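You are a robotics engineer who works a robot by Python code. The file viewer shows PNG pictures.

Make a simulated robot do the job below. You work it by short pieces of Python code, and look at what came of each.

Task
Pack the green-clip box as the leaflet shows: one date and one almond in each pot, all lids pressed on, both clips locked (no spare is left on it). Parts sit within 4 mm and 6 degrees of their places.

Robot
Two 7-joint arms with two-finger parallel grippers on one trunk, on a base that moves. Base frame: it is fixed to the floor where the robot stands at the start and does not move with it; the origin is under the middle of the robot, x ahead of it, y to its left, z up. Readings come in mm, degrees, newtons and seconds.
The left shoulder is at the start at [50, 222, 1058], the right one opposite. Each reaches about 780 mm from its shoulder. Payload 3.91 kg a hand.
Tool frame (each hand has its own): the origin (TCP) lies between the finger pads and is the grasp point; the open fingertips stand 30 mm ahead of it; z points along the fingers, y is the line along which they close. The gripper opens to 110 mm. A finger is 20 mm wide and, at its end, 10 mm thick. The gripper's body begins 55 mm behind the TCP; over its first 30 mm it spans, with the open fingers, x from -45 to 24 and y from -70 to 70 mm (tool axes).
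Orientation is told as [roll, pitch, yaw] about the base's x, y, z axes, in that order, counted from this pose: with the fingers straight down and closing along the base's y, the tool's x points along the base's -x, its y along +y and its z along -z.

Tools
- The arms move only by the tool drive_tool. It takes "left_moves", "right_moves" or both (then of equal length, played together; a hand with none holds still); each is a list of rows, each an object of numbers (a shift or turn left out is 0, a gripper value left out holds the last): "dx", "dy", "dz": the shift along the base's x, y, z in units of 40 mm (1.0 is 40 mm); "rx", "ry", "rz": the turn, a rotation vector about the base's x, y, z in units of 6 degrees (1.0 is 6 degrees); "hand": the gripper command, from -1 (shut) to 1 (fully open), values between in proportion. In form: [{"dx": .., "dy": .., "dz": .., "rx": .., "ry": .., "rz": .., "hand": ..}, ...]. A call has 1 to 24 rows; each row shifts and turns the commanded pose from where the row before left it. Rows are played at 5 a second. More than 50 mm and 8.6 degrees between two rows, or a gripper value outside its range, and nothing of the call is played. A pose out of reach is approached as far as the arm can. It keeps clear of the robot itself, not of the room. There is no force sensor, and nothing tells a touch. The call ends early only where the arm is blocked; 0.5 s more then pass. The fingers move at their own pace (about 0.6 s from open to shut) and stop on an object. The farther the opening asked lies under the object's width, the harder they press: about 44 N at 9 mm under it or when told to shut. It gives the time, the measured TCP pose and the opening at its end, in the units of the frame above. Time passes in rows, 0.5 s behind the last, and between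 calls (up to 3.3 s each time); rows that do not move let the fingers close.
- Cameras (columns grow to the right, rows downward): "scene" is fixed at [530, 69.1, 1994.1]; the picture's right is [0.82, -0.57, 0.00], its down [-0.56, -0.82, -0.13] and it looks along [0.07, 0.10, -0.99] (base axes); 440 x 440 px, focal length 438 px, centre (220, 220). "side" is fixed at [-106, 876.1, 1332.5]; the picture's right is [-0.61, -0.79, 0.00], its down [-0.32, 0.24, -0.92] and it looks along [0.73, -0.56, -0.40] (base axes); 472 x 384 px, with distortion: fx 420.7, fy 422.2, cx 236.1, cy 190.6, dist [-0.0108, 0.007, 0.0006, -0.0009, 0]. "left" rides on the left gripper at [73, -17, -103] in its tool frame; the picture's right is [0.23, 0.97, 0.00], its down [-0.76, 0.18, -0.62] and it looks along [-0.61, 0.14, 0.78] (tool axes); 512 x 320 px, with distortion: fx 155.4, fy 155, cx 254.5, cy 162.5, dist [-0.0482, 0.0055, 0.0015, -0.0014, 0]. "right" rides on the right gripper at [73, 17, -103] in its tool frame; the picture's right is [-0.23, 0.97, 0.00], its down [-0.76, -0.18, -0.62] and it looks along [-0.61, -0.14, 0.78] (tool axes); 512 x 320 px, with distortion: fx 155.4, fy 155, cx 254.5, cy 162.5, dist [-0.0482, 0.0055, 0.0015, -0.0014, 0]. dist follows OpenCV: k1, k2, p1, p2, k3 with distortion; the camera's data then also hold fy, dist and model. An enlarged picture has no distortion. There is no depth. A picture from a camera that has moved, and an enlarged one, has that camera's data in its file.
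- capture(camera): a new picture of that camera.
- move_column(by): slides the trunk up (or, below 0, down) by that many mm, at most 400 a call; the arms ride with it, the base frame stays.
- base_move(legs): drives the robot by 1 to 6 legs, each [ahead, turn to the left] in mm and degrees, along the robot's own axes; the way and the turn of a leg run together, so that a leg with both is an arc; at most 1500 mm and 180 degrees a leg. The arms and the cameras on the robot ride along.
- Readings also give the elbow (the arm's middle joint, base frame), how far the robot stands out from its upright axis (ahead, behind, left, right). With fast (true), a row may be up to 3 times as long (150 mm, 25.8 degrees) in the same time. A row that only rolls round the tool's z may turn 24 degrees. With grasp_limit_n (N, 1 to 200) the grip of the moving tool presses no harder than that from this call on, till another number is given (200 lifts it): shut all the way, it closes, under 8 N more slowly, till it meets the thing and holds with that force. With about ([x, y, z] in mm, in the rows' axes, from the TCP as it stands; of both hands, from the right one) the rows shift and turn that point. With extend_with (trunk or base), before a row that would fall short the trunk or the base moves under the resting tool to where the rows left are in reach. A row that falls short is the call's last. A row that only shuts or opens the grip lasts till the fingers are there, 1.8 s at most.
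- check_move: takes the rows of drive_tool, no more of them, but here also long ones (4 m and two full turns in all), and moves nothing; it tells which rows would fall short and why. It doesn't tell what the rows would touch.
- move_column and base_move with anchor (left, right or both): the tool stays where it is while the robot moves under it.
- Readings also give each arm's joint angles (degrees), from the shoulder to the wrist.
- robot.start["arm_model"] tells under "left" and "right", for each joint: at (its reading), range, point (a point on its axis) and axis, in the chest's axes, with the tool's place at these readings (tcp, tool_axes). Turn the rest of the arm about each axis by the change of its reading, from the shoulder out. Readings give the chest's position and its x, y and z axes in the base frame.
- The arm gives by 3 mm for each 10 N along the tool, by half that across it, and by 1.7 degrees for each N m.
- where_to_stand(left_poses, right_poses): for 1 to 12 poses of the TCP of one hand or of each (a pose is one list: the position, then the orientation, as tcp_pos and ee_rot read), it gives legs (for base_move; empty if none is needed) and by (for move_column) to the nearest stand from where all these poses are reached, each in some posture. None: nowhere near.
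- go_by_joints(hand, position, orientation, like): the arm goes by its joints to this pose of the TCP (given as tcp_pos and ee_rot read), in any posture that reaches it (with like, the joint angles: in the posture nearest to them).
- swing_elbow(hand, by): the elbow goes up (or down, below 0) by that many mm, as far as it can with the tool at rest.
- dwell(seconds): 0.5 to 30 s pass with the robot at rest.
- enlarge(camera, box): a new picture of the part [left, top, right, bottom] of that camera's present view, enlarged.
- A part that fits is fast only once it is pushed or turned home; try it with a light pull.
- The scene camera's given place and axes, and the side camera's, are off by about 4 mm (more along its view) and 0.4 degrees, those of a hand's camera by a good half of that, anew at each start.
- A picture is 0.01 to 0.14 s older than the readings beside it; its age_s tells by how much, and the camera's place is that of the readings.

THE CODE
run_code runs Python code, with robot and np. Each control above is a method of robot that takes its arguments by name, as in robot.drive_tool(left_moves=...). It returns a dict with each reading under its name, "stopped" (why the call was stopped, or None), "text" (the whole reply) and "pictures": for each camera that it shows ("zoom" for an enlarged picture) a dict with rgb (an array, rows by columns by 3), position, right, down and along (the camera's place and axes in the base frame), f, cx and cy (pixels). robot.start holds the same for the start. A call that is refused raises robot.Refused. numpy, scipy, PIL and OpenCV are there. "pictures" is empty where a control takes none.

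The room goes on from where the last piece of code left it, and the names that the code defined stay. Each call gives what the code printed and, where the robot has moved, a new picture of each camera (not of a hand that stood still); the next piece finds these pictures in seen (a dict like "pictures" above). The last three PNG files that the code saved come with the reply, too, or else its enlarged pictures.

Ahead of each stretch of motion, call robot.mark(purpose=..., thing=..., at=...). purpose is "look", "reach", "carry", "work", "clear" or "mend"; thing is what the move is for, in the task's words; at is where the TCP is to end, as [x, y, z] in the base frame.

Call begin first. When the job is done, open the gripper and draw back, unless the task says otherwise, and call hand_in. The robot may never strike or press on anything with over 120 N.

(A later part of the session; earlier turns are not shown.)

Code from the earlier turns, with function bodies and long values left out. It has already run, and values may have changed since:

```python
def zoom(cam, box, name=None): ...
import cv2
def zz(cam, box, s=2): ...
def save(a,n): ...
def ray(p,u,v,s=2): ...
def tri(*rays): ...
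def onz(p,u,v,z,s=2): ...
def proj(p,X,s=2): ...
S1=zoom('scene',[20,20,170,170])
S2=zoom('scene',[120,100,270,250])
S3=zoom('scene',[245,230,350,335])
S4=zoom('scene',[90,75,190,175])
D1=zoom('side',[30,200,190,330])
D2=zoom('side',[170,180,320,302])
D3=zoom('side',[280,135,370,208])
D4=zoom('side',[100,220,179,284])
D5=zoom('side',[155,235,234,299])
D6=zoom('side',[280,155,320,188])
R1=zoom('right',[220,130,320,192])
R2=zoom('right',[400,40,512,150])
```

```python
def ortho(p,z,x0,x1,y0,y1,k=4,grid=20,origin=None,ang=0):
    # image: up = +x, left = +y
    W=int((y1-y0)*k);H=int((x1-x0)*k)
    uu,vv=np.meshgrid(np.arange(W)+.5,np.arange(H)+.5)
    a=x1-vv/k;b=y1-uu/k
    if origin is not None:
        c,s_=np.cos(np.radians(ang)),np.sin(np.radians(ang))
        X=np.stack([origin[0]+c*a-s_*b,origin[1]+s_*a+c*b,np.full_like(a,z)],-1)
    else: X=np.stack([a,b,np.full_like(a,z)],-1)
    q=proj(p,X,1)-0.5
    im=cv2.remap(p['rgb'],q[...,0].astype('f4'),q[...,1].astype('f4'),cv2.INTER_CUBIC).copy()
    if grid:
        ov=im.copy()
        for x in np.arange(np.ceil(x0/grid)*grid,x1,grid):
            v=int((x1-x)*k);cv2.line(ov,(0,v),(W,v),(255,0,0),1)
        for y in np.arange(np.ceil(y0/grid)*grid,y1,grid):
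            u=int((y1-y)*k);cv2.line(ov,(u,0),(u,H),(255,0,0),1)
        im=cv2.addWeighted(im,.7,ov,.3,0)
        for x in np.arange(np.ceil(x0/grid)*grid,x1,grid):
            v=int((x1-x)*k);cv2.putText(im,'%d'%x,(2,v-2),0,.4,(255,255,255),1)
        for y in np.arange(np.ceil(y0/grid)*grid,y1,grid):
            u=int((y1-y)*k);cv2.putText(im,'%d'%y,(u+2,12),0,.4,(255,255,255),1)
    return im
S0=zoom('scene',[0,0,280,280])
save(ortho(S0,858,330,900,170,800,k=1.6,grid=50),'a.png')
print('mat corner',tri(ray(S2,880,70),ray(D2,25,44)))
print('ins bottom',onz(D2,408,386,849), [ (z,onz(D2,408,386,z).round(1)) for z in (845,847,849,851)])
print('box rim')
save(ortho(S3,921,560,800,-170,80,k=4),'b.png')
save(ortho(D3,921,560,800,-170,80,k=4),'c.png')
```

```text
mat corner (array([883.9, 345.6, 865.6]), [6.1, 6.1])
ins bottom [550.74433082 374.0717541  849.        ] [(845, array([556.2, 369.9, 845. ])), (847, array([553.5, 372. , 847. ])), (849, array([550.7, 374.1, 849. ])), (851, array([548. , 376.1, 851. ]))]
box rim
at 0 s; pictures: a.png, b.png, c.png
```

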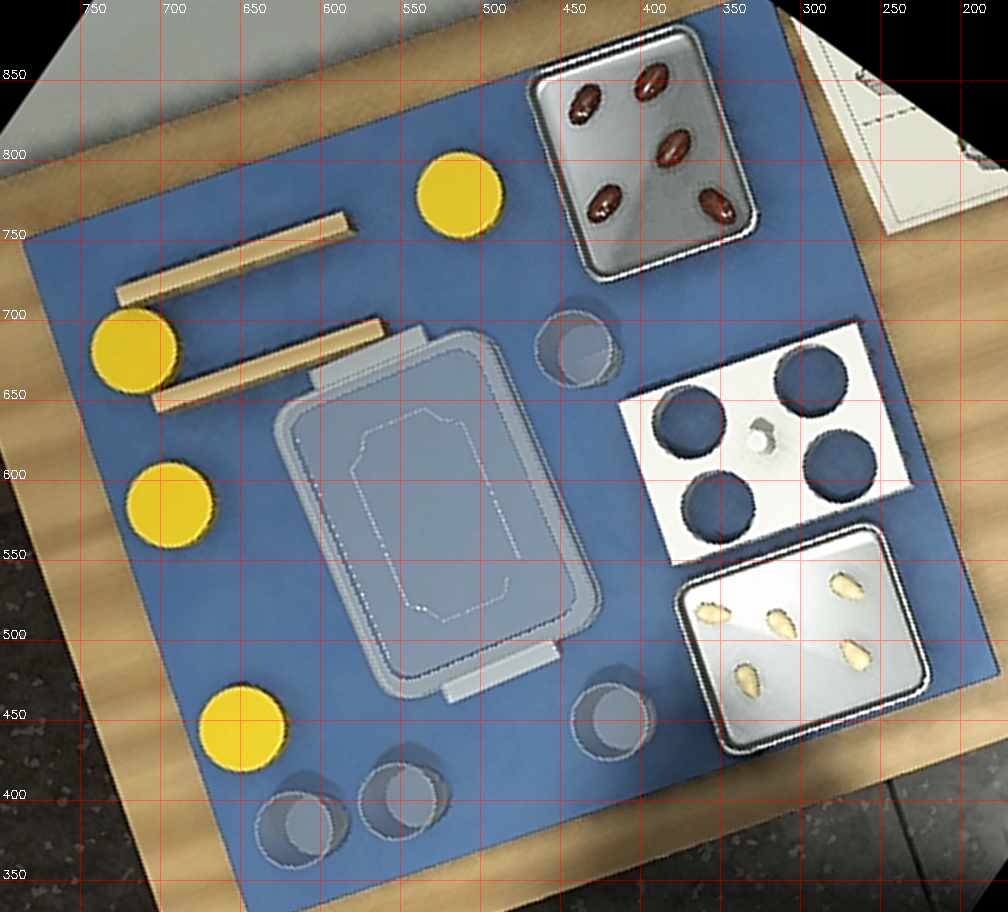

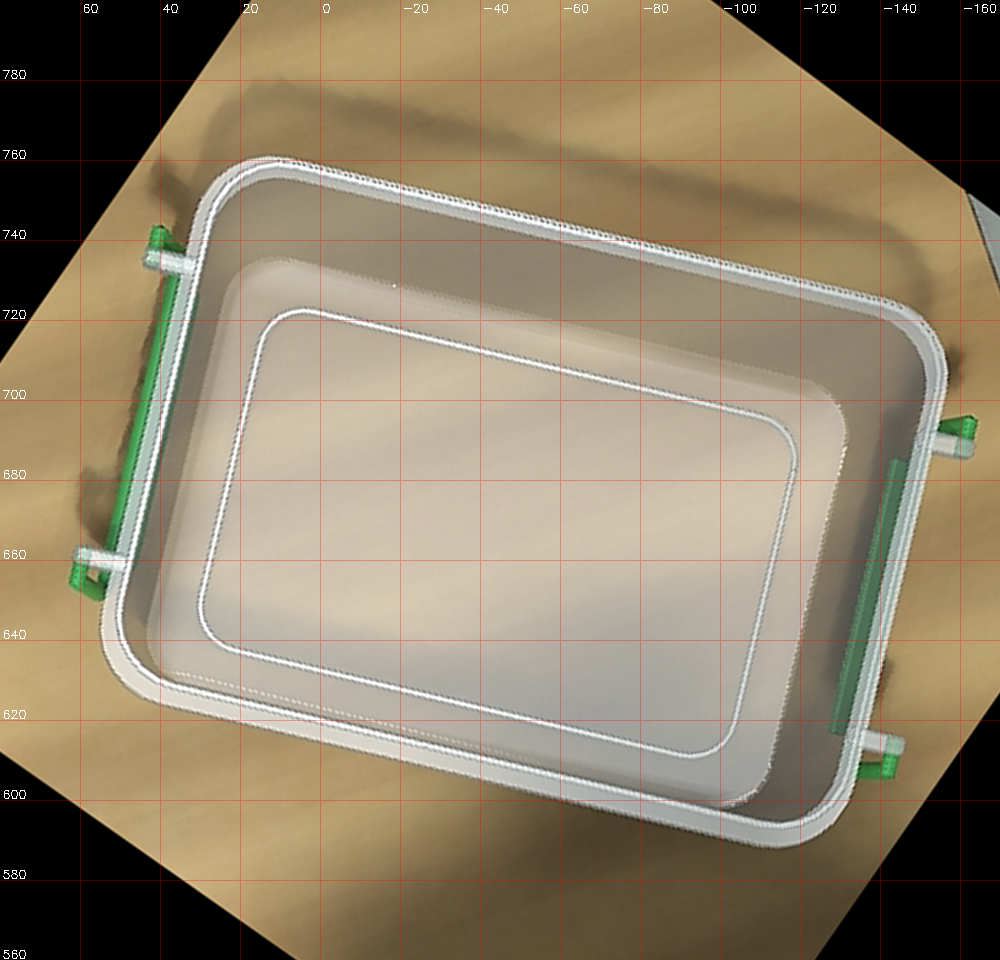

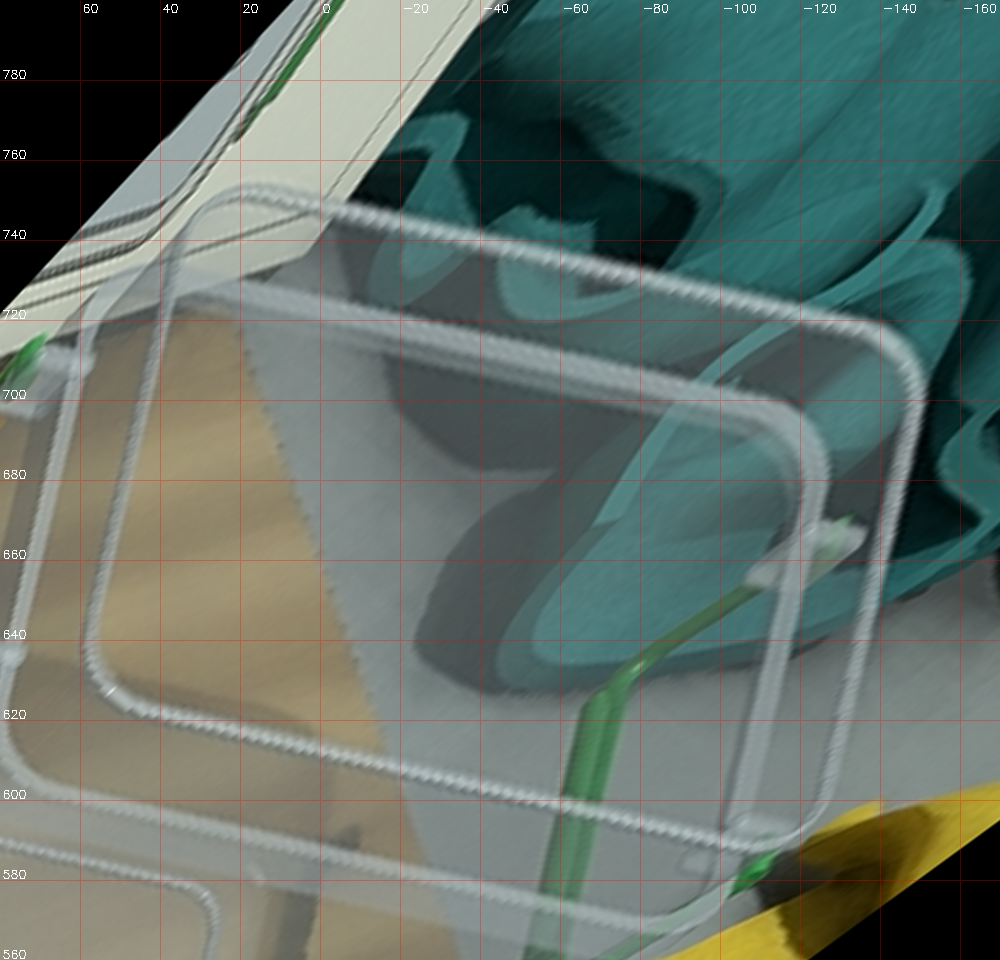

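```python
L1=zoom('left',[100,0,400,187]);R3=zoom('right',[100,0,400,187])
S5=zoom('scene',[0,0,440,440])
save(cv2.resize(L1['rgb'],None,fx=2,fy=2,interpolation=cv2.INTER_CUBIC),'a.png')
save(cv2.resize(np.clip(255*(zoom('scene',[0,200,240,440])['rgb']/255.)**0.55,0,255).astype('u1'),None,fx=2,fy=2,interpolation=cv2.INTER_CUBIC),'b.png')
save(ortho(S5,845,-100,1200,-700,900,k=0.65,grid=100),'c.png')
for uv in [(10,143),(308,365),(143,0),(375,265),(268,410)]: print(uv,onz(S5,*uv,845,s=1).round())
```

```text
(10, 143) [265. 685. 845.]
(308, 365) [ 585. -244.  845.]
(143, 0) [791. 828. 845.]
(375, 265) [ 878. -139.  845.]
(268, 410) [ 438. -275.  845.]
at 0 s; pictures: a.png, b.png, c.png
```

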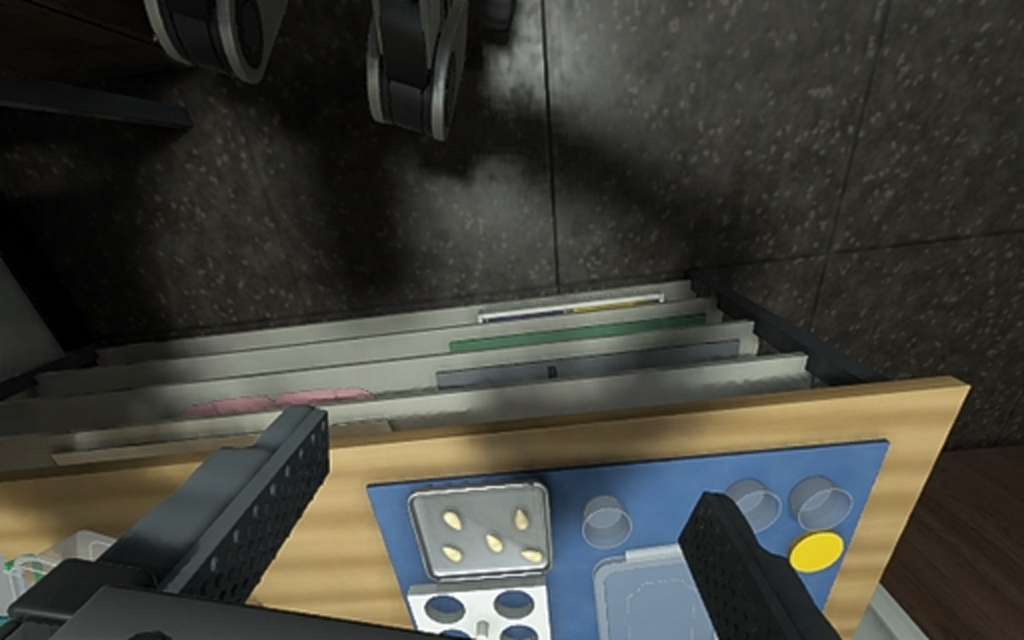

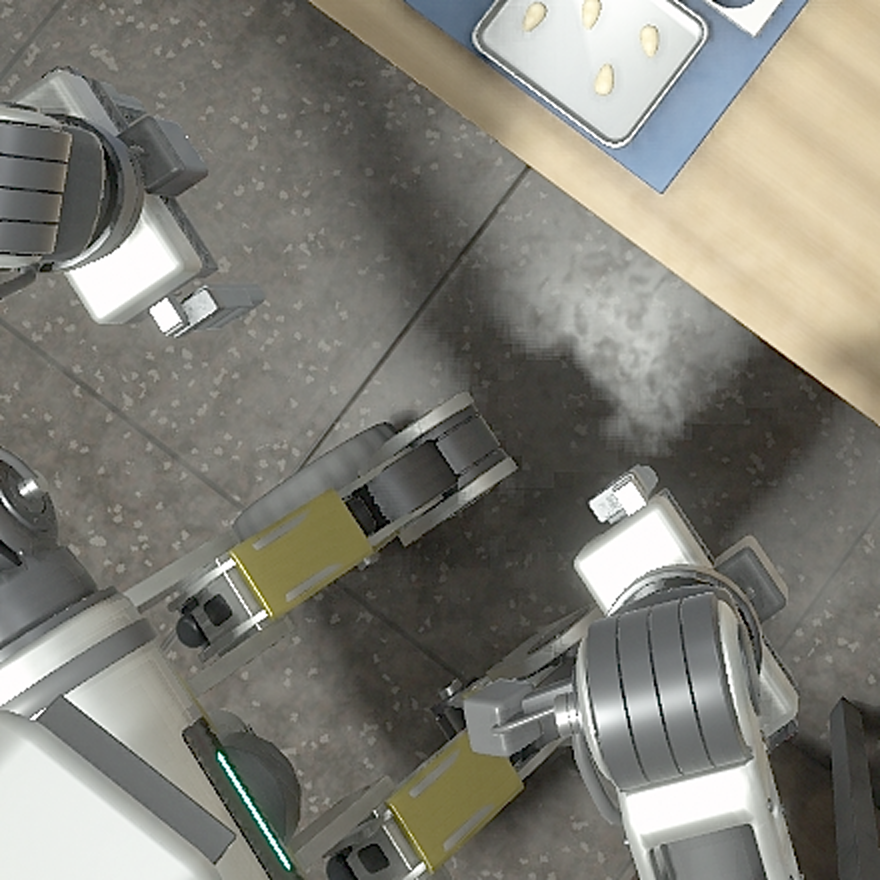

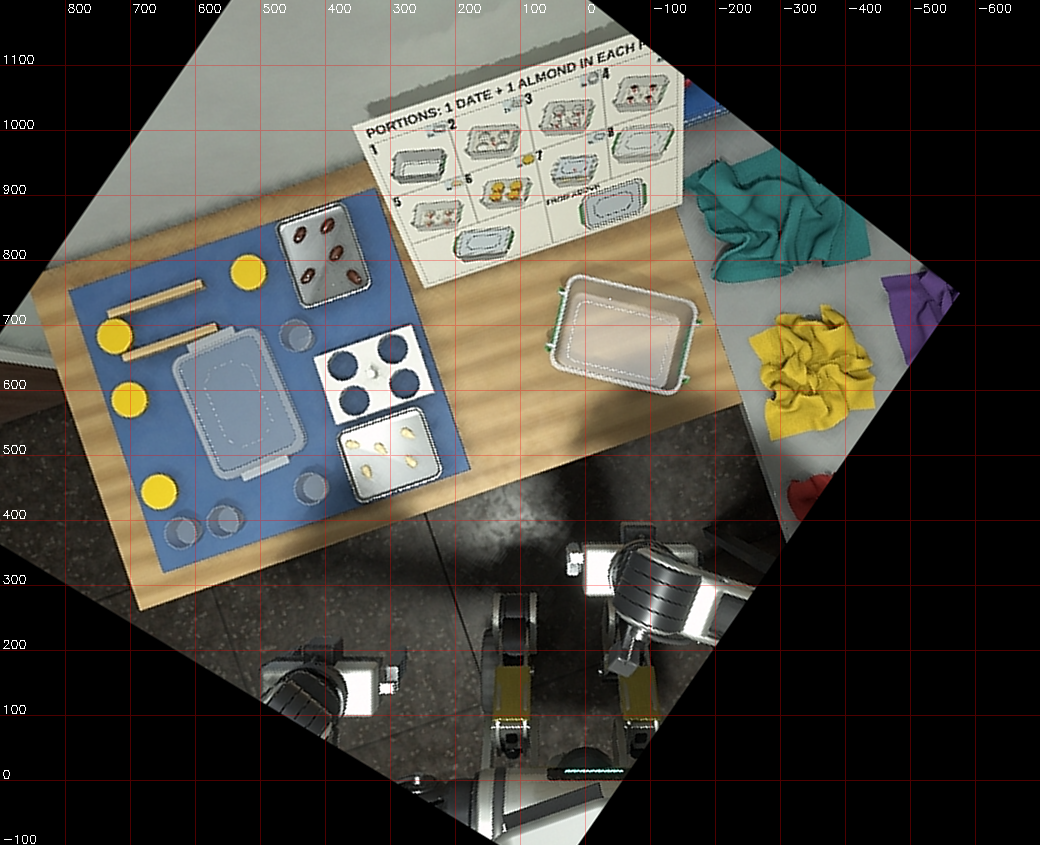

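```python
S6=zoom('scene',[0,200,240,440])
print('knee L outer',tri(ray(S6,470,394),ray(L1,440,138)))
print('knee L inner',tri(ray(S6,516,464),ray(L1,378,120)))
for z in (100,200): print('wheel',z,onz(S6,392,424,z).round(),onz(S6,236,525,z).round(),onz(S6,300,465,z).round())
D7=zoom('side',[330,40,450,160]);save(cv2.resize(D7['rgb'],None,fx=2,fy=2,interpolation=cv2.INTER_CUBIC),'a.png')
D8=zoom('side',[200,160,472,384]);save(cv2.resize(np.clip(255*(D8['rgb']/255.)**0.6,0,255).astype('u1'),None,fx=2,fy=2,interpolation=cv2.INTER_CUBIC),'b.png')
save(cv2.resize(np.clip(255*(R3['rgb']/255.)**0.6,0,255).astype('u1'),None,fx=2,fy=2,interpolation=cv2.INTER_CUBIC),'c.png')
P=[[677,-50,900],[622,319,905],[450,418,900],[382,614,900],[681,717,882],[778,513,882],[850,393,885],[490,265,885]]
for sub in (P,P[:4],[P[0],P[4]],[P[0],P[6]]):
    r=robot.where_to_stand(left_poses=[p+[0,0,0] for p in sub]);print(r['text'])
```

```text
knee L outer (array([202.1, 158.2, 443.8]), [2.7, 2.7])
knee L inner (array([202.6,  79.5, 444.8]), [2.3, 2.3])
wheel 100 [ 39. 203. 100.] [-170.  209.  100.] [-74. 224. 100.]
wheel 200 [ 65. 196. 200.] [-133.  202.  200.] [-42. 216. 200.]
legs: None
by: None
legs: [[150.0, 0.0], [0.0, -30.0]]
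by: 0.0
legs: [[0.0, 45.0], [212.1, 0.0], [0.0, -75.0]]
by: 0.0
legs: [[0.0, 45.0], [212.1, 0.0], [0.0, -105.0]]
by: 0.0
at 0 s; pictures: scene, side, a.png, b.png, c.png
```

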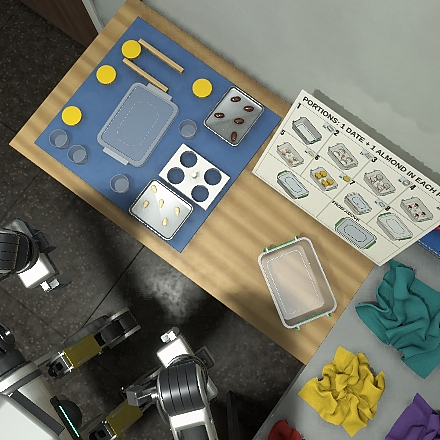

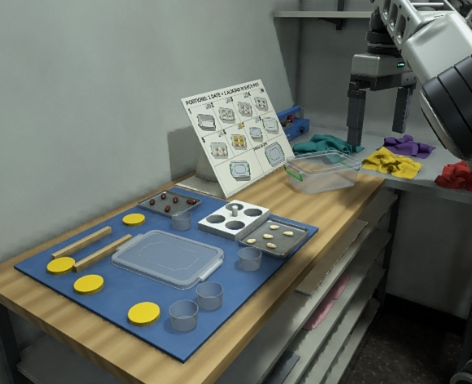

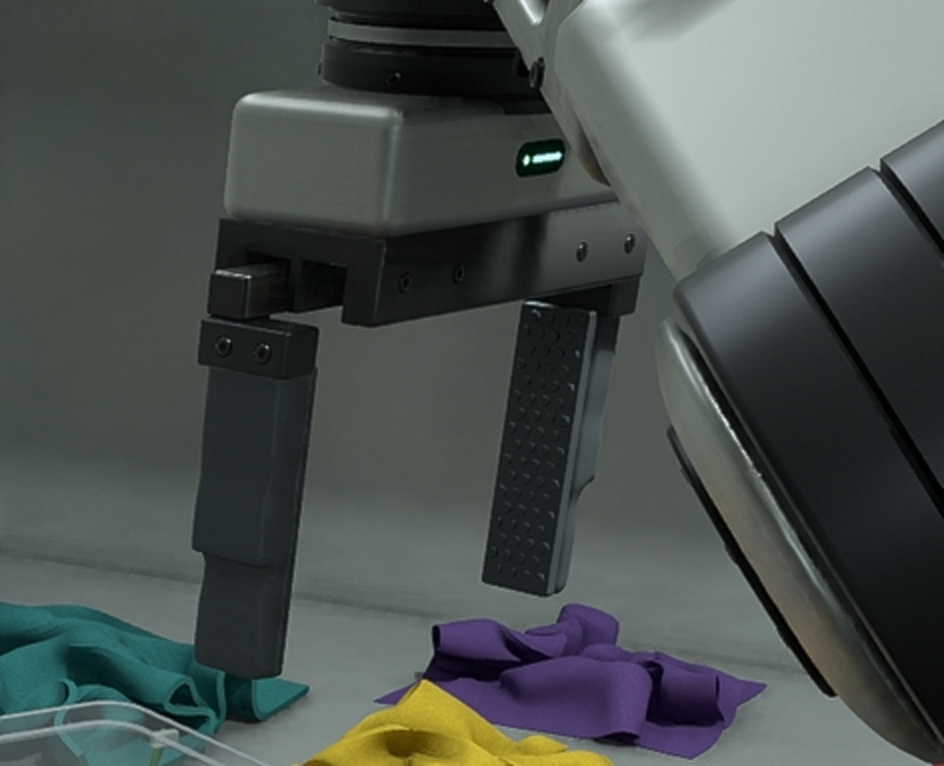

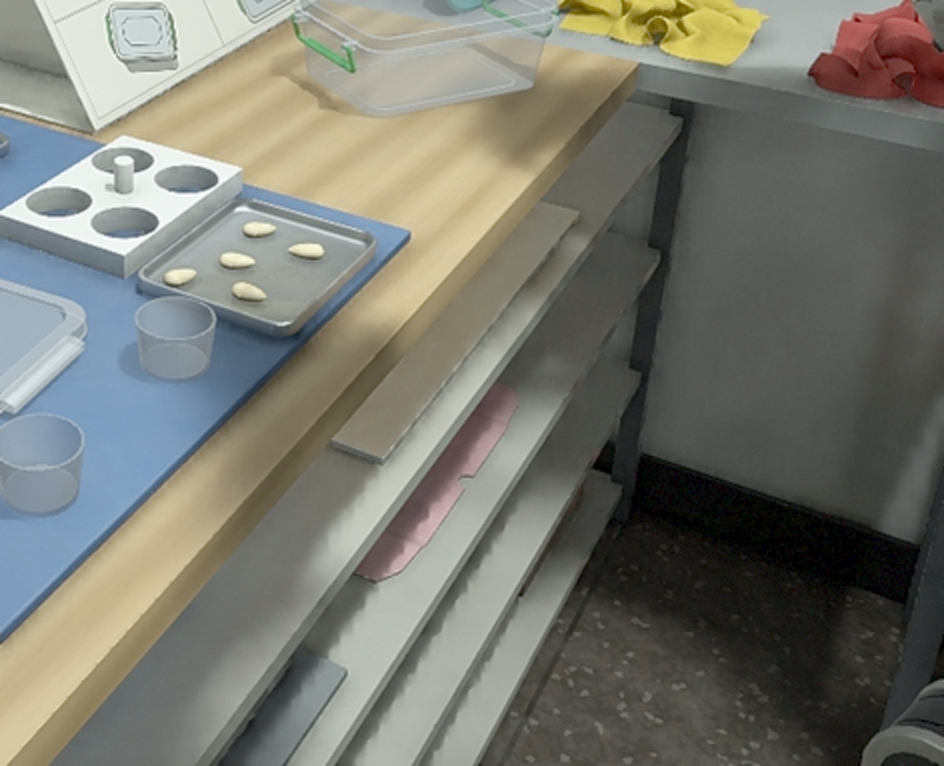

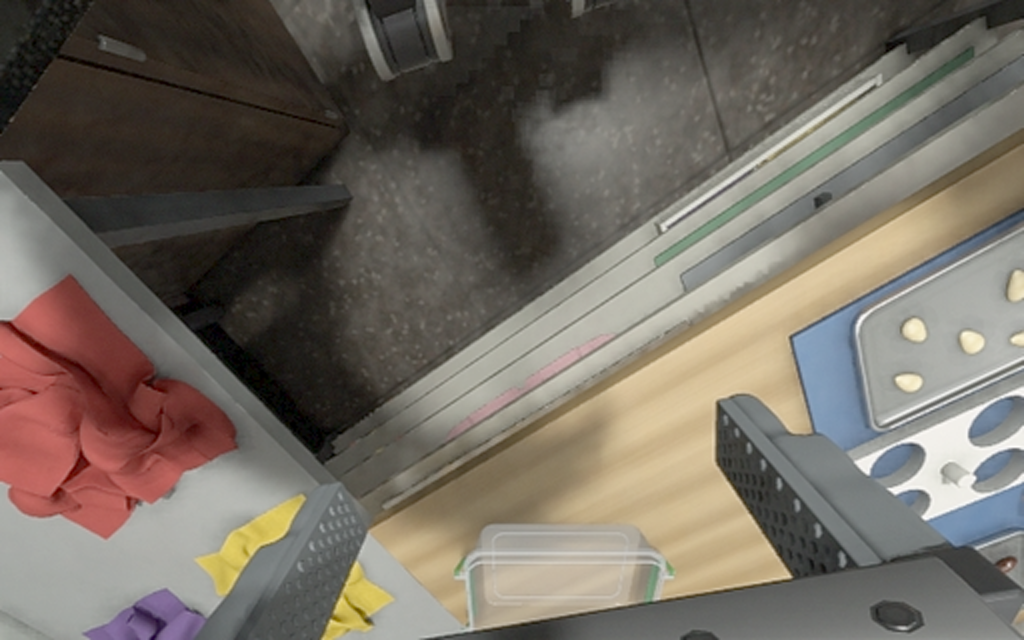

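```python
e0=onz(S5,10,143,845,1);e1=onz(S5,308,365,845,1)
TA=np.degrees(np.arctan2(*(e0-e1)[[1,0]]))-90;print('table angle',TA)
nu=np.array([np.cos(np.radians(TA)),np.sin(np.radians(TA)),0]);nv=np.array([-nu[1],nu[0],0])
def uv(X): X=np.asarray(X,float); return np.array([X@nu,X@nv,X[2]]).round(0)
print(uv(e0),uv(e1))
def edge(*rs):
    A=[];b=[]
    for o,d in rs:
        n=np.array([-d[2],d@nu]);n/=np.linalg.norm(n);A.append(n);b.append(n@[o@nu,o[2]])
    return np.linalg.lstsq(np.array(A),np.array(b),rcond=None)[0].round()
print('top',edge(ray(D8,637,64),ray(L1,955,377)))
for a,b in [((682,120),(806,353)),((659,252),(754,320)),((640,376),(715,297)),((622,488),(690,280))]:
    print(edge(ray(D8,*a),ray(L1,*b)))
print('grey table corner',uv(onz(R3,20,162,845)),uv(onz(R3,370,527,845)),'leg foot',uv(onz(R3,350,195,0)),uv(onz(L1,190,120,0)),'cabinet',uv(onz(R3,347,132,0)),uv(onz(R3,320,80,0)))
# leaflet
print('leaflet TL',tri(ray(S5,302,89.5,1),ray(zoom('side',[175,70,305,200]),60,84,1)))
print('leaflet BL',tri(ray(S2,772,427),ray(D2,355,115)))
```

```text
table angle 19.02972560901449
[474. 561. 845.] [ 474. -421.  845.]
top [447. 882.]
[505. 613.]
[506. 429.]
[511. 216.]
[511.  25.]
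grey table corner [ 119. -407.  845.] [ 468. -416.  845.] leg foot [ 141. -447.    0.] [ 138. -452.    0.] cabinet [  66. -381.    0.] [ -14. -371.    0.]
leaflet TL (array([ 897.6,  293.5, 1105.8]), [1.4, 1.4])
leaflet BL (array([755.6, 245.9, 846.3]), [0.8, 0.8])
at 0 s; pictures: 047_zoom.png
```

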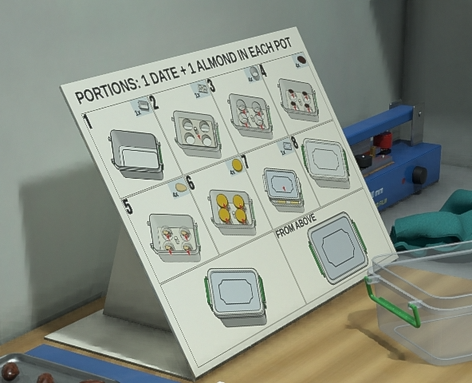

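```python
from scipy.spatial.transform import Rotation as Rot
from scipy.optimize import least_squares
AM=robot.start['arm_model']
R0=np.diag([-1.,1,-1])
def Rrpy(rpy): return Rot.from_euler('xyz',rpy,degrees=True).as_matrix()@R0
def rpyR(R): return Rot.from_matrix(R@R0.T).as_euler('xyz',degrees=True)
def fk(h,q):
    m=AM[h];R=np.eye(3);t=np.zeros(3);pts=[]
    for i in range(7):
        p=np.array(m['point'][i]);a=np.array(m['axis'][i]);a=a/np.linalg.norm(a)
        pts.append(R@p+t)
        Ri=cv2.Rodrigues(a*np.radians(q[i]-m['at'][i]))[0]
        t=R@(p-Ri@p)+t;R=R@Ri
    return R@np.array(m['tcp'])+t,R@np.array(m['tool_axes']).T,np.array(pts)
def ik(h,pos,R,stand,q0=None,zc=1058,w=0.02):
    Rb=Rot.from_euler('z',stand[2],degrees=True).as_matrix()
    pc=Rb.T@(np.array(pos)-[stand[0],stand[1],zc]);Rc=Rb.T@R
    rg=np.array(AM[h]['range']);mid=rg.mean(1);hw=(rg[:,1]-rg[:,0])/2
    q0=np.clip(AM[h]['at'] if q0 is None else q0,rg[:,0]+.5,rg[:,1]-.5)
    def f(q):
        p,Rr,_=fk(h,q)
        return np.r_[p-pc,200*cv2.Rodrigues(Rr@Rc.T)[0].ravel(),w*20*((q-mid)/hw)**3]
    s=least_squares(f,q0,bounds=(rg[:,0],rg[:,1]),max_nfev=60)
    p,Rr,pts=fk(h,s.x)
    return s.x,np.linalg.norm(s.fun[:6]),(Rb@pts[3])+[stand[0],stand[1],zc]
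T={'boxFR':([695,-98,905],-12),'boxNR':([641,-86,905],-12),'boxNL':([658,-8,905],-12),'ins':([622,319,905],18),'potA':([450,418,900],19),'potB':([400,549,900],60),'potC':([382,614,900],60),'potD':([679,434,900],19),
'l1':([445,650,881],19),'l2':([585,695,881],19),'l3':([681,717,881],19),'l4':([778,513,881],19),'d1':([835,434,884],-25),'d2':([808,380,884],-30),'d3':([772,352,884],35),'a1':([490,265,884],40),'a2':([474,333,884],15),'a3':([510,311,884],35),'tab':([480,487,884],22),'tabR':([652,-150,950],78),'tabL':([700,50,950],-102)}
def mk(u,v,th): X=u*nu+v*nv; return (X[0],X[1],TA+th)
for st in [mk(185,-40,-60),mk(185,0,-60),mk(190,-20,-70),mk(180,0,-45)]:
    print('stand',np.round(st))
    for k,(p,yaw) in T.items():
        q,e,el=ik('left',p,Rrpy([0,0,yaw]),st)
        print('  %6s'%k,q.round().astype(int),'err %.0f'%e,'elbow',el.round())
```

```text
stand [188.  23. -41.]
   boxFR [ -46  146   33   98  -55   62 -115] err 0 elbow [ 621.  151. 1220.]
   boxNR [ -40  146   32  111  -56   58 -106] err 0 elbow [ 609.  163. 1238.]
   boxNL [ -29  135   19  119  -61   59 -112] err 0 elbow [ 597.  236. 1236.]
     ins [ 100  134  -85  126  -89  104 -129] err 0 elbow [ 376.  454. 1026.]
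    potA [  93  147  -85  122  -87  115 -144] err 104 elbow [ 309.  449. 1049.]
    potB [  25  147 -124  101  -25   42 -172] err 59 elbow [ 403.  363. 1272.]
    potC [  39  147 -127   84  -33   53 -172] err 58 elbow [ 366.  395. 1238.]
    potD [ -62   50   91   98 -105  114 -155] err 0 elbow [413. 442. 977.]
      l1 [  47  147 -117   93  -71   45 -172] err 94 elbow [ 351.  410. 1215.]
      l2 [  77  140  -96   72  -90   74 -172] err 84 elbow [ 350.  451. 1104.]
      l3 [  77  125  -95   56  -90   71 -172] err 97 elbow [ 425.  449. 1092.]
      l4 [ -66   70   86   58 -108  100 -172] err 9 elbow [ 501.  424. 1022.]
      d1 [ -66   73   76   81 -109   94 -172] err 90 elbow [ 517.  416. 1026.]
      d2 [ -66   72   76   90 -105   98 -172] err 72 elbow [ 512.  418. 1024.]
      d3 [ -39   66   66   89 -111  112 -129] err 0 elbow [508. 408. 971.]
      a1 [111 147 -89 144 -82 115 -99] err 44 elbow [320. 439. 973.]
      a2 [ 102  147  -86  144  -86  115 -127] err 61 elbow [ 312.  446. 1010.]
      a3 [ 108  147  -88  144  -89  115 -107] err 30 elbow [318. 441. 983.]
     tab [  25  147 -106  116  -52   36 -172] err 62 elbow [ 407.  362. 1272.]
    tabR [-56 145  58  95 -63  78 -11] err 0 elbow [ 638.  134. 1190.]
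    tabL [ -66  108   79  125  -86  101 -172] err 84 elbow [ 630.  300. 1100.]
stand [175.  60. -41.]
   boxFR [ -58  145   48   88  -62   71 -112] err 0 elbow [ 629.  170. 1181.]
   boxNR [ -53  144   46  102  -63   67 -102] err 0 elbow [ 621.  183. 1198.]
   boxNL [ -39  135   30  111  -62   63 -110] err 0 elbow [ 605.  248. 1217.]
     ins [ 110  127  -91  128  -91  109 -121] err 0 elbow [ 405.  484. 1001.]
    potA [  96  147  -83  134  -85  115 -133] err 85 elbow [ 296.  486. 1037.]
    potB [  90  147  -87   79  -88  115 -146] err 123 elbow [ 295.  487. 1061.]
    potC [  30  147 -125   94  -28   47 -172] err 57 elbow [ 374.  414. 1260.]
    potD [ -60   53   87  102 -104  114 -148] err 0 elbow [417. 476. 976.]
      l1 [  44  147 -114   97  -68   47 -172] err 83 elbow [ 344.  443. 1224.]
      l2 [  80  139  -93   75  -90   79 -172] err 65 elbow [ 337.  490. 1096.]
      l3 [  78  124  -92   58  -90   76 -172] err 79 elbow [ 416.  486. 1088.]
      l4 [ -41   70   73   60 -120  108 -172] err 0 elbow [509. 444. 992.]
      d1 [ -66   77   74   80 -106   94 -172] err 75 elbow [ 521.  444. 1034.]
      d2 [ -66   77   75   89 -102   97 -172] err 57 elbow [ 518.  446. 1033.]
      d3 [ -35   69   58   90 -108  111 -123] err 0 elbow [513. 438. 979.]
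      a1 [-64  41  84 144 -82 115 -89] err 51 elbow [355. 478. 963.]
      a2 [ 107  147  -87  144  -84  115 -125] err 42 elbow [303. 480. 989.]
      a3 [ 109  147  -90  144  -87  111 -106] err 20 elbow [306. 478. 979.]
     tab [ 100  147  -86  110  -93  115 -154] err 74 elbow [ 298.  485. 1019.]
    tabR [-66 147  70  87 -70  84 -11] err 8 elbow [ 636.  148. 1158.]
    tabL [ -66  114   77  120  -86   97 -172] err 82 elbow [ 628.  311. 1110.]
stand [186.  43. -51.]
   boxFR [ -40  133   28  104  -61   65 -109] err 0 elbow [ 647.  163. 1208.]
   boxNR [-35 133  27 116 -64  63 -98] err 0 elbow [ 639.  174. 1220.]
   boxNL [ -17  115   13  124  -72   72 -103] err 0 elbow [ 634.  267. 1178.]
     ins [ 110  147  -83  128  -93  115 -132] err 3 elbow [388. 431. 977.]
    potA [  -8  147 -135  130 -133  -41 -101] err 0 elbow [ 537.  239. 1300.]
    potB [160  93  12 100  91  99 100] err 0 elbow [ 605.  351. 1047.]
    potC [126 108  36  81 104 107 109] err 0 elbow [ 549.  392. 1010.]
    potD [  78  145  -86   99  -80   85 -156] err 0 elbow [ 391.  438. 1109.]
      l1 [130 108  30  68 110 105  83] err 0 elbow [ 551.  390. 1004.]
      l2 [  74  147 -103   68  -86   70 -172] err 92 elbow [ 383.  436. 1118.]
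      l3 [  79  137  -99   57  -90   69 -172] err 103 elbow [ 433.  437. 1095.]
      l4 [  87  124  -88   60  -90   90 -172] err 9 elbow [ 498.  422. 1066.]
      d1 [ -66   60   83   84 -114  100 -172] err 97 elbow [ 523.  406. 1002.]
      d2 [ -66   59   83   94 -109  104 -172] err 78 elbow [ 517.  408. 1000.]
      d3 [ -55   55   84   92 -110  113 -130] err 0 elbow [508. 403. 968.]
      a1 [103 147 -87 144 -79 115 -89] err 71 elbow [ 382.  438. 1006.]
      a2 [  95  147  -88  144  -85  115 -116] err 106 elbow [ 379.  442. 1040.]
      a3 [100 147 -86 144 -86 115 -97] err 74 elbow [ 381.  440. 1019.]
     tab [  16  147 -123  124  -51   12 -172] err 76 elbow [ 478.  316. 1286.]
    tabR [-38 145  31 101 -51  66 -15] err 0 elbow [ 621.  117. 1245.]
    tabL [ -66   96   83  128  -84  107 -172] err 77 elbow [ 648.  293. 1076.]
stand [170.  59. -26.]
   boxFR [ -66  147   64   92  -71   65 -114] err 68 elbow [ 593.  263. 1155.]
   boxNR [ -66  147   66   99  -72   68 -106] err 51 elbow [ 593.  263. 1156.]
   boxNL [ -65  147   63   95  -70   76 -112] err 0 elbow [ 592.  266. 1158.]
     ins [ -19   72   38  121  -95  114 -115] err 0 elbow [429. 500. 979.]
    potA [  92  147  -82  142  -84   97 -140] err 0 elbow [ 176.  502. 1054.]
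    potB [ 104  147  -82  114  -94  115 -129] err 37 elbow [ 182.  499. 1003.]
    potC [ 105  147  -80   98 -100  115 -146] err 31 elbow [183. 498. 998.]
    potD [ -30   73   51   97 -103  111 -141] err 0 elbow [418. 507. 991.]
      l1 [  83  144  -89  100  -90   86 -172] err 35 elbow [ 192.  508. 1087.]
      l2 [ -66   61   86   74 -111  100 -172] err 52 elbow [ 328.  530. 1006.]
      l3 [ -66   77   78   54 -109   89 -172] err 67 elbow [ 406.  519. 1036.]
      l4 [ -36  106   12   53  -64   79 -168] err 0 elbow [ 498.  463. 1118.]
      d1 [ -56  104   47   72  -90   79 -172] err 67 elbow [ 510.  457. 1096.]
      d2 [ -60  104   55   80  -90   83 -172] err 50 elbow [ 509.  458. 1091.]
      d3 [ -44  106   34   80  -76   81 -120] err 0 elbow [ 506.  457. 1114.]
      a1 [-36  70  49 144 -85 111 -72] err 28 elbow [399. 511. 979.]
      a2 [ -56   52   75  144  -88  115 -119] err 22 elbow [297. 517. 959.]
      a3 [-45  59  63 144 -91 115 -90] err 5 elbow [347. 515. 956.]
     tab [  90  144  -86  126  -88   93 -150] err 0 elbow [ 192.  510. 1061.]
    tabR [-66 147  73  97 -72  66 -16] err 95 elbow [ 592.  263. 1158.]
    tabL [ -66  136   73  111  -89   85 -172] err 97 elbow [ 585.  320. 1145.]
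at 0 s; pictures: none, as the robot has not moved
```

```python
def rodb(a,th):
    K=np.array([[0,-a[2],a[1]],[a[2],0,-a[0]],[-a[1],a[0],0]])
    return np.eye(3)+np.sin(th)[:,None,None]*K+(1-np.cos(th))[:,None,None]*(K@K)
def fkb(h,Q):
    m=AM[h];n=len(Q);R=np.tile(np.eye(3),(n,1,1));t=np.zeros((n,3));P=[];A=[]
    for i in range(7):
        p=np.array(m['point'][i]);a=np.array(m['axis'][i]);a=a/np.linalg.norm(a)
        P.append(R@p+t);A.append(R@a)
        Ri=rodb(a,np.radians(Q[:,i]-m['at'][i]))
        t=np.einsum('nij,nj->ni',R,p-Ri@p)+t;R=R@Ri
    return R@np.array(m['tcp'])+t,R@np.array(m['tool_axes']).T,np.stack(P,1),np.stack(A,1)
# sample all postures with a vertical tool: q1..q4 free, q5,q6 follow
rng=np.random.default_rng(0)
rg=np.array(AM['left']['range'])
N=1500000
Q=np.tile(np.array(AM['left']['at']),(N,1));Q[:,:4]=rng.uniform(rg[:4,0]+4,rg[:4,1]-4,(N,4));Q[:,3]=rng.uniform(14,140,N)
Q[:,4]=0;Q[:,5]=0
p,R,P,A=fkb('left',Q)
W=P[:,5];E=P[:,3];ztool=R[:,:,2]
q6=np.degrees(np.arccos(np.clip(-ztool[:,2],-1,1)))
print(fk('left',[0,0,0,0,0,0,0])[:2],fk('left',[0,0,0,0,0,0,0])[2].round())
ok=(q6<111)
famA=(Q[:,1]>90)
import matplotlib; print(matplotlib.__version__)
```

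```text
(array([  49.83912661,  222.18120143, -775.6358405 ]), array([[-9.99999995e-01,  5.71391737e-05, -1.65176431e-04],
       [ 5.71140760e-05,  1.00000000e+00,  9.14223234e-05],
       [ 1.65171653e-04,  9.14028865e-05, -9.99999992e-01]])) [[  50.  158.    0.]
 [  50.  222.    0.]
 [  50.  222.  -89.]
 [  70.  222. -298.]
 [  50.  222. -390.]
 [  50.  222. -586.]
 [  50.  222. -641.]]
Traceback (most recent call last):
  File "code14", line 24, in <module>
    import matplotlib; print(matplotlib.__version__)
    ^^^^^^^^^^^^^^^^^
ModuleNotFoundError: No module named 'matplotlib'
at 0 s; pictures: none, as the robot has not moved
```

```python
def maps():
    ims=[]
    for dz in (120,20,-80,-160):
        im=np.full((350,350,3),255,'u1')
        sel=ok&(abs(W[:,2]-dz)<12)&(E[:,2]>dz-70)
        for fam,ch in ((famA,0),(~famA,2)):
            m=np.zeros((350,350),'u1');w=W[sel&fam]
            uu=((900-w[:,1])/4).astype(int);vv=((700-w[:,0])/4).astype(int)
            g=(uu>=0)&(uu<350)&(vv>=0)&(vv<350);m[vv[g],uu[g]]=255
            m=cv2.morphologyEx(m,cv2.MORPH_CLOSE,np.ones((5,5),'u1'))
            im[m>0,ch]=90;im[m>0,1]-=50
        for x in range(-600,701,100): cv2.line(im,(0,(700-x)//4),(350,(700-x)//4),(0,0,0) if x==0 else (170,170,170),1)
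        for y in range(-500,901,100): cv2.line(im,((900-y)//4,0),((900-y)//4,350),(0,0,0) if y==0 else (170,170,170),1)
        cv2.putText(im,str(dz),(5,340),0,.6,(0,0,0),1);ims.append(im)
    return cv2.resize(np.vstack([np.hstack(ims[:2]),np.hstack(ims[2:])]),None,fx=1.5,fy=1.5)
save(maps(),'a.png')
for k,(p_,y_) in T.items(): print(k,uv(p_))
```

```text
boxFR [ 625. -319.  905.]
boxNR [ 578. -290.  905.]
boxNL [ 619. -222.  905.]
ins [692.  99. 905.]
potA [562. 248. 900.]
potB [557. 389. 900.]
potC [561. 456. 900.]
potD [783. 189. 900.]
l1 [633. 469. 881.]
l2 [780. 466. 881.]
l3 [878. 456. 881.]
l4 [903. 231. 881.]
d1 [931. 138. 884.]
d2 [888.  96. 884.]
d3 [845.  81. 884.]
a1 [550.  91. 884.]
a2 [557. 160. 884.]
a3 [584. 128. 884.]
tab [613. 304. 884.]
tabR [ 567. -354.  950.]
tabL [ 678. -181.  950.]
at 0 s; pictures: a.png
```

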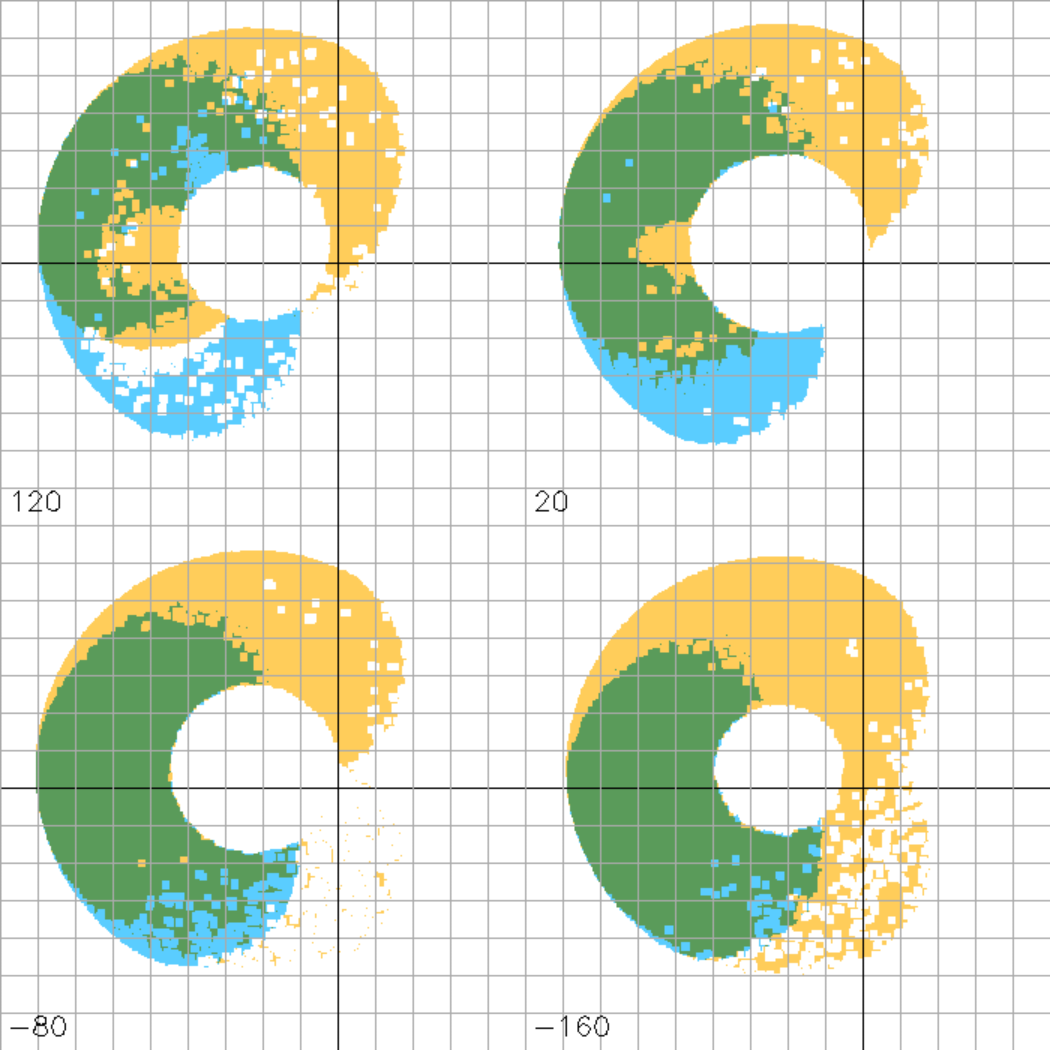

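```python
def Rz(a): return Rot.from_euler('z',a,degrees=True).as_matrix()
def Rt(yaw,tilt=0):
    # fingers down, yaw; tilt about the closing axis (positive: fingertips lean toward tool +x, the camera's side)
    return Rz(yaw)@R0@Rot.from_euler('y',tilt,degrees=True).as_matrix()
def row(p0,R0_,p1,R1,hand=None):
    d=(np.array(p1)-p0)/40;r=np.degrees(Rot.from_matrix(R1@R0_.T).as_rotvec())/6
    o=dict(dx=float(d[0]),dy=float(d[1]),dz=float(d[2]),rx=float(r[0]),ry=float(r[1]),rz=float(r[2]))
    if hand is not None:o['hand']=float(hand)
    return o
def emu(h,wps,st,dz):
    p=np.array(robot.start[h+'_tcp_pos']);R=Rrpy(robot.start[h+'_ee_rot']);rows=[]
    for P_,R_ in wps:
        Pn=Rz(-st[2])@(np.array(P_)-[st[0],st[1],dz]);Rn=Rz(-st[2])@R_
        rows.append(row(p,R,Pn,Rn));p,R=Pn,Rn
    return robot.check_move(**{h+'_moves':rows})
st=mk(192,30,-35);print(st)
pre=[([560,330,1150],Rt(80)),([622,319,1010],Rt(168))]
box=[([660,130,1010],Rt(168)),([695,-98,1010],Rt(168)),([695,-98,900],Rt(168)),([695,-98,1010],Rt(168)),([660,130,1010],Rt(168))]
def pick(p,yaw,t=0): return [([p[0],p[1],960],Rt(yaw,t)),(p,Rt(yaw,t)),([p[0],p[1],960],Rt(yaw,t))]
via=[([600,400,990],Rt(180))]
tests={'potC':box+via+pick([382,614,900],200)+via+box,'potA':box+pick([450,418,900],200)+box,'date':box+pick([825,430,884],155,12)+box,
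'alm':box+pick([490,265,884],200)+box,'alm2':box+pick([474,333,884],195)+box,'l3':box+pick([676,715,881],199,12)+box,'l4':box+pick([773,511,881],199,8)+box}
for k,w in tests.items():
    r=emu('left',pre+w,st,80);print(k,r['text'][:600])
```

```text
(np.float64(171.7253521152904), np.float64(90.96374794872695), np.float64(-15.970274390985509))
potC left hand would fall short: row 4, 5, 6, 7, 14, 15, 16, 17 (row 4: joint 1, 2 at its end (1 is at the shoulder); short by 203.0 mm and 0.0 degrees; another posture of the arm reaches the last pose; with extend_with the robot looks for a place from which the rows are in reach)
potA left hand would fall short: row 4, 5, 6, 7, 8, 9, 10, 11, 12, 13, 14, 15 (row 4: joint 1, 2 at its end (1 is at the shoulder); short by 203.0 mm and 0.0 degrees; another posture of the arm reaches the last pose; with extend_with the robot looks for a place from which the rows are in reach)
date left hand would fall short: row 4, 5, 6, 7, 12, 13, 14, 15 (row 4: joint 1, 2 at its end (1 is at the shoulder); short by 203.0 mm and 0.0 degrees; another posture of the arm reaches the last pose; with extend_with the robot looks for a place from which the rows are in reach)
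alm left hand would fall short: row 4, 5, 6, 7, 8, 9, 10, 12, 13, 14, 15 (row 4: joint 1, 2 at its end (1 is at the shoulder); short by 203.0 mm and 0.0 degrees; another posture of the arm reaches the last pose; with extend_with the robot looks for a place from which the rows are in reach)
alm2 left hand would fall short: row 4, 5, 6, 7, 8, 9, 10 (row 4: joint 1, 2 at its end (1 is at the shoulder); short by 203.0 mm and 0.0 degrees; another posture of the arm reaches the last pose; with extend_with the robot looks for a place from which the rows are in reach)
l3 left hand would fall short: row 4, 5, 6, 7, 12, 13, 14, 15 (row 4: joint 1, 2 at its end (1 is at the shoulder); short by 203.0 mm and 0.0 degrees; another posture of the arm reaches the last pose; with extend_with the robot looks for a place from which the rows are in reach)
l4 left hand would fall short: row 4, 5, 6, 7, 12, 13, 14, 15 (row 4: joint 1, 2 at its end (1 is at the shoulder); short by 203.0 mm and 0.0 degrees; another posture of the arm reaches the last pose; with extend_with the robot looks for a place from which the rows are in reach)
at 0 s; pictures: scene, side
```

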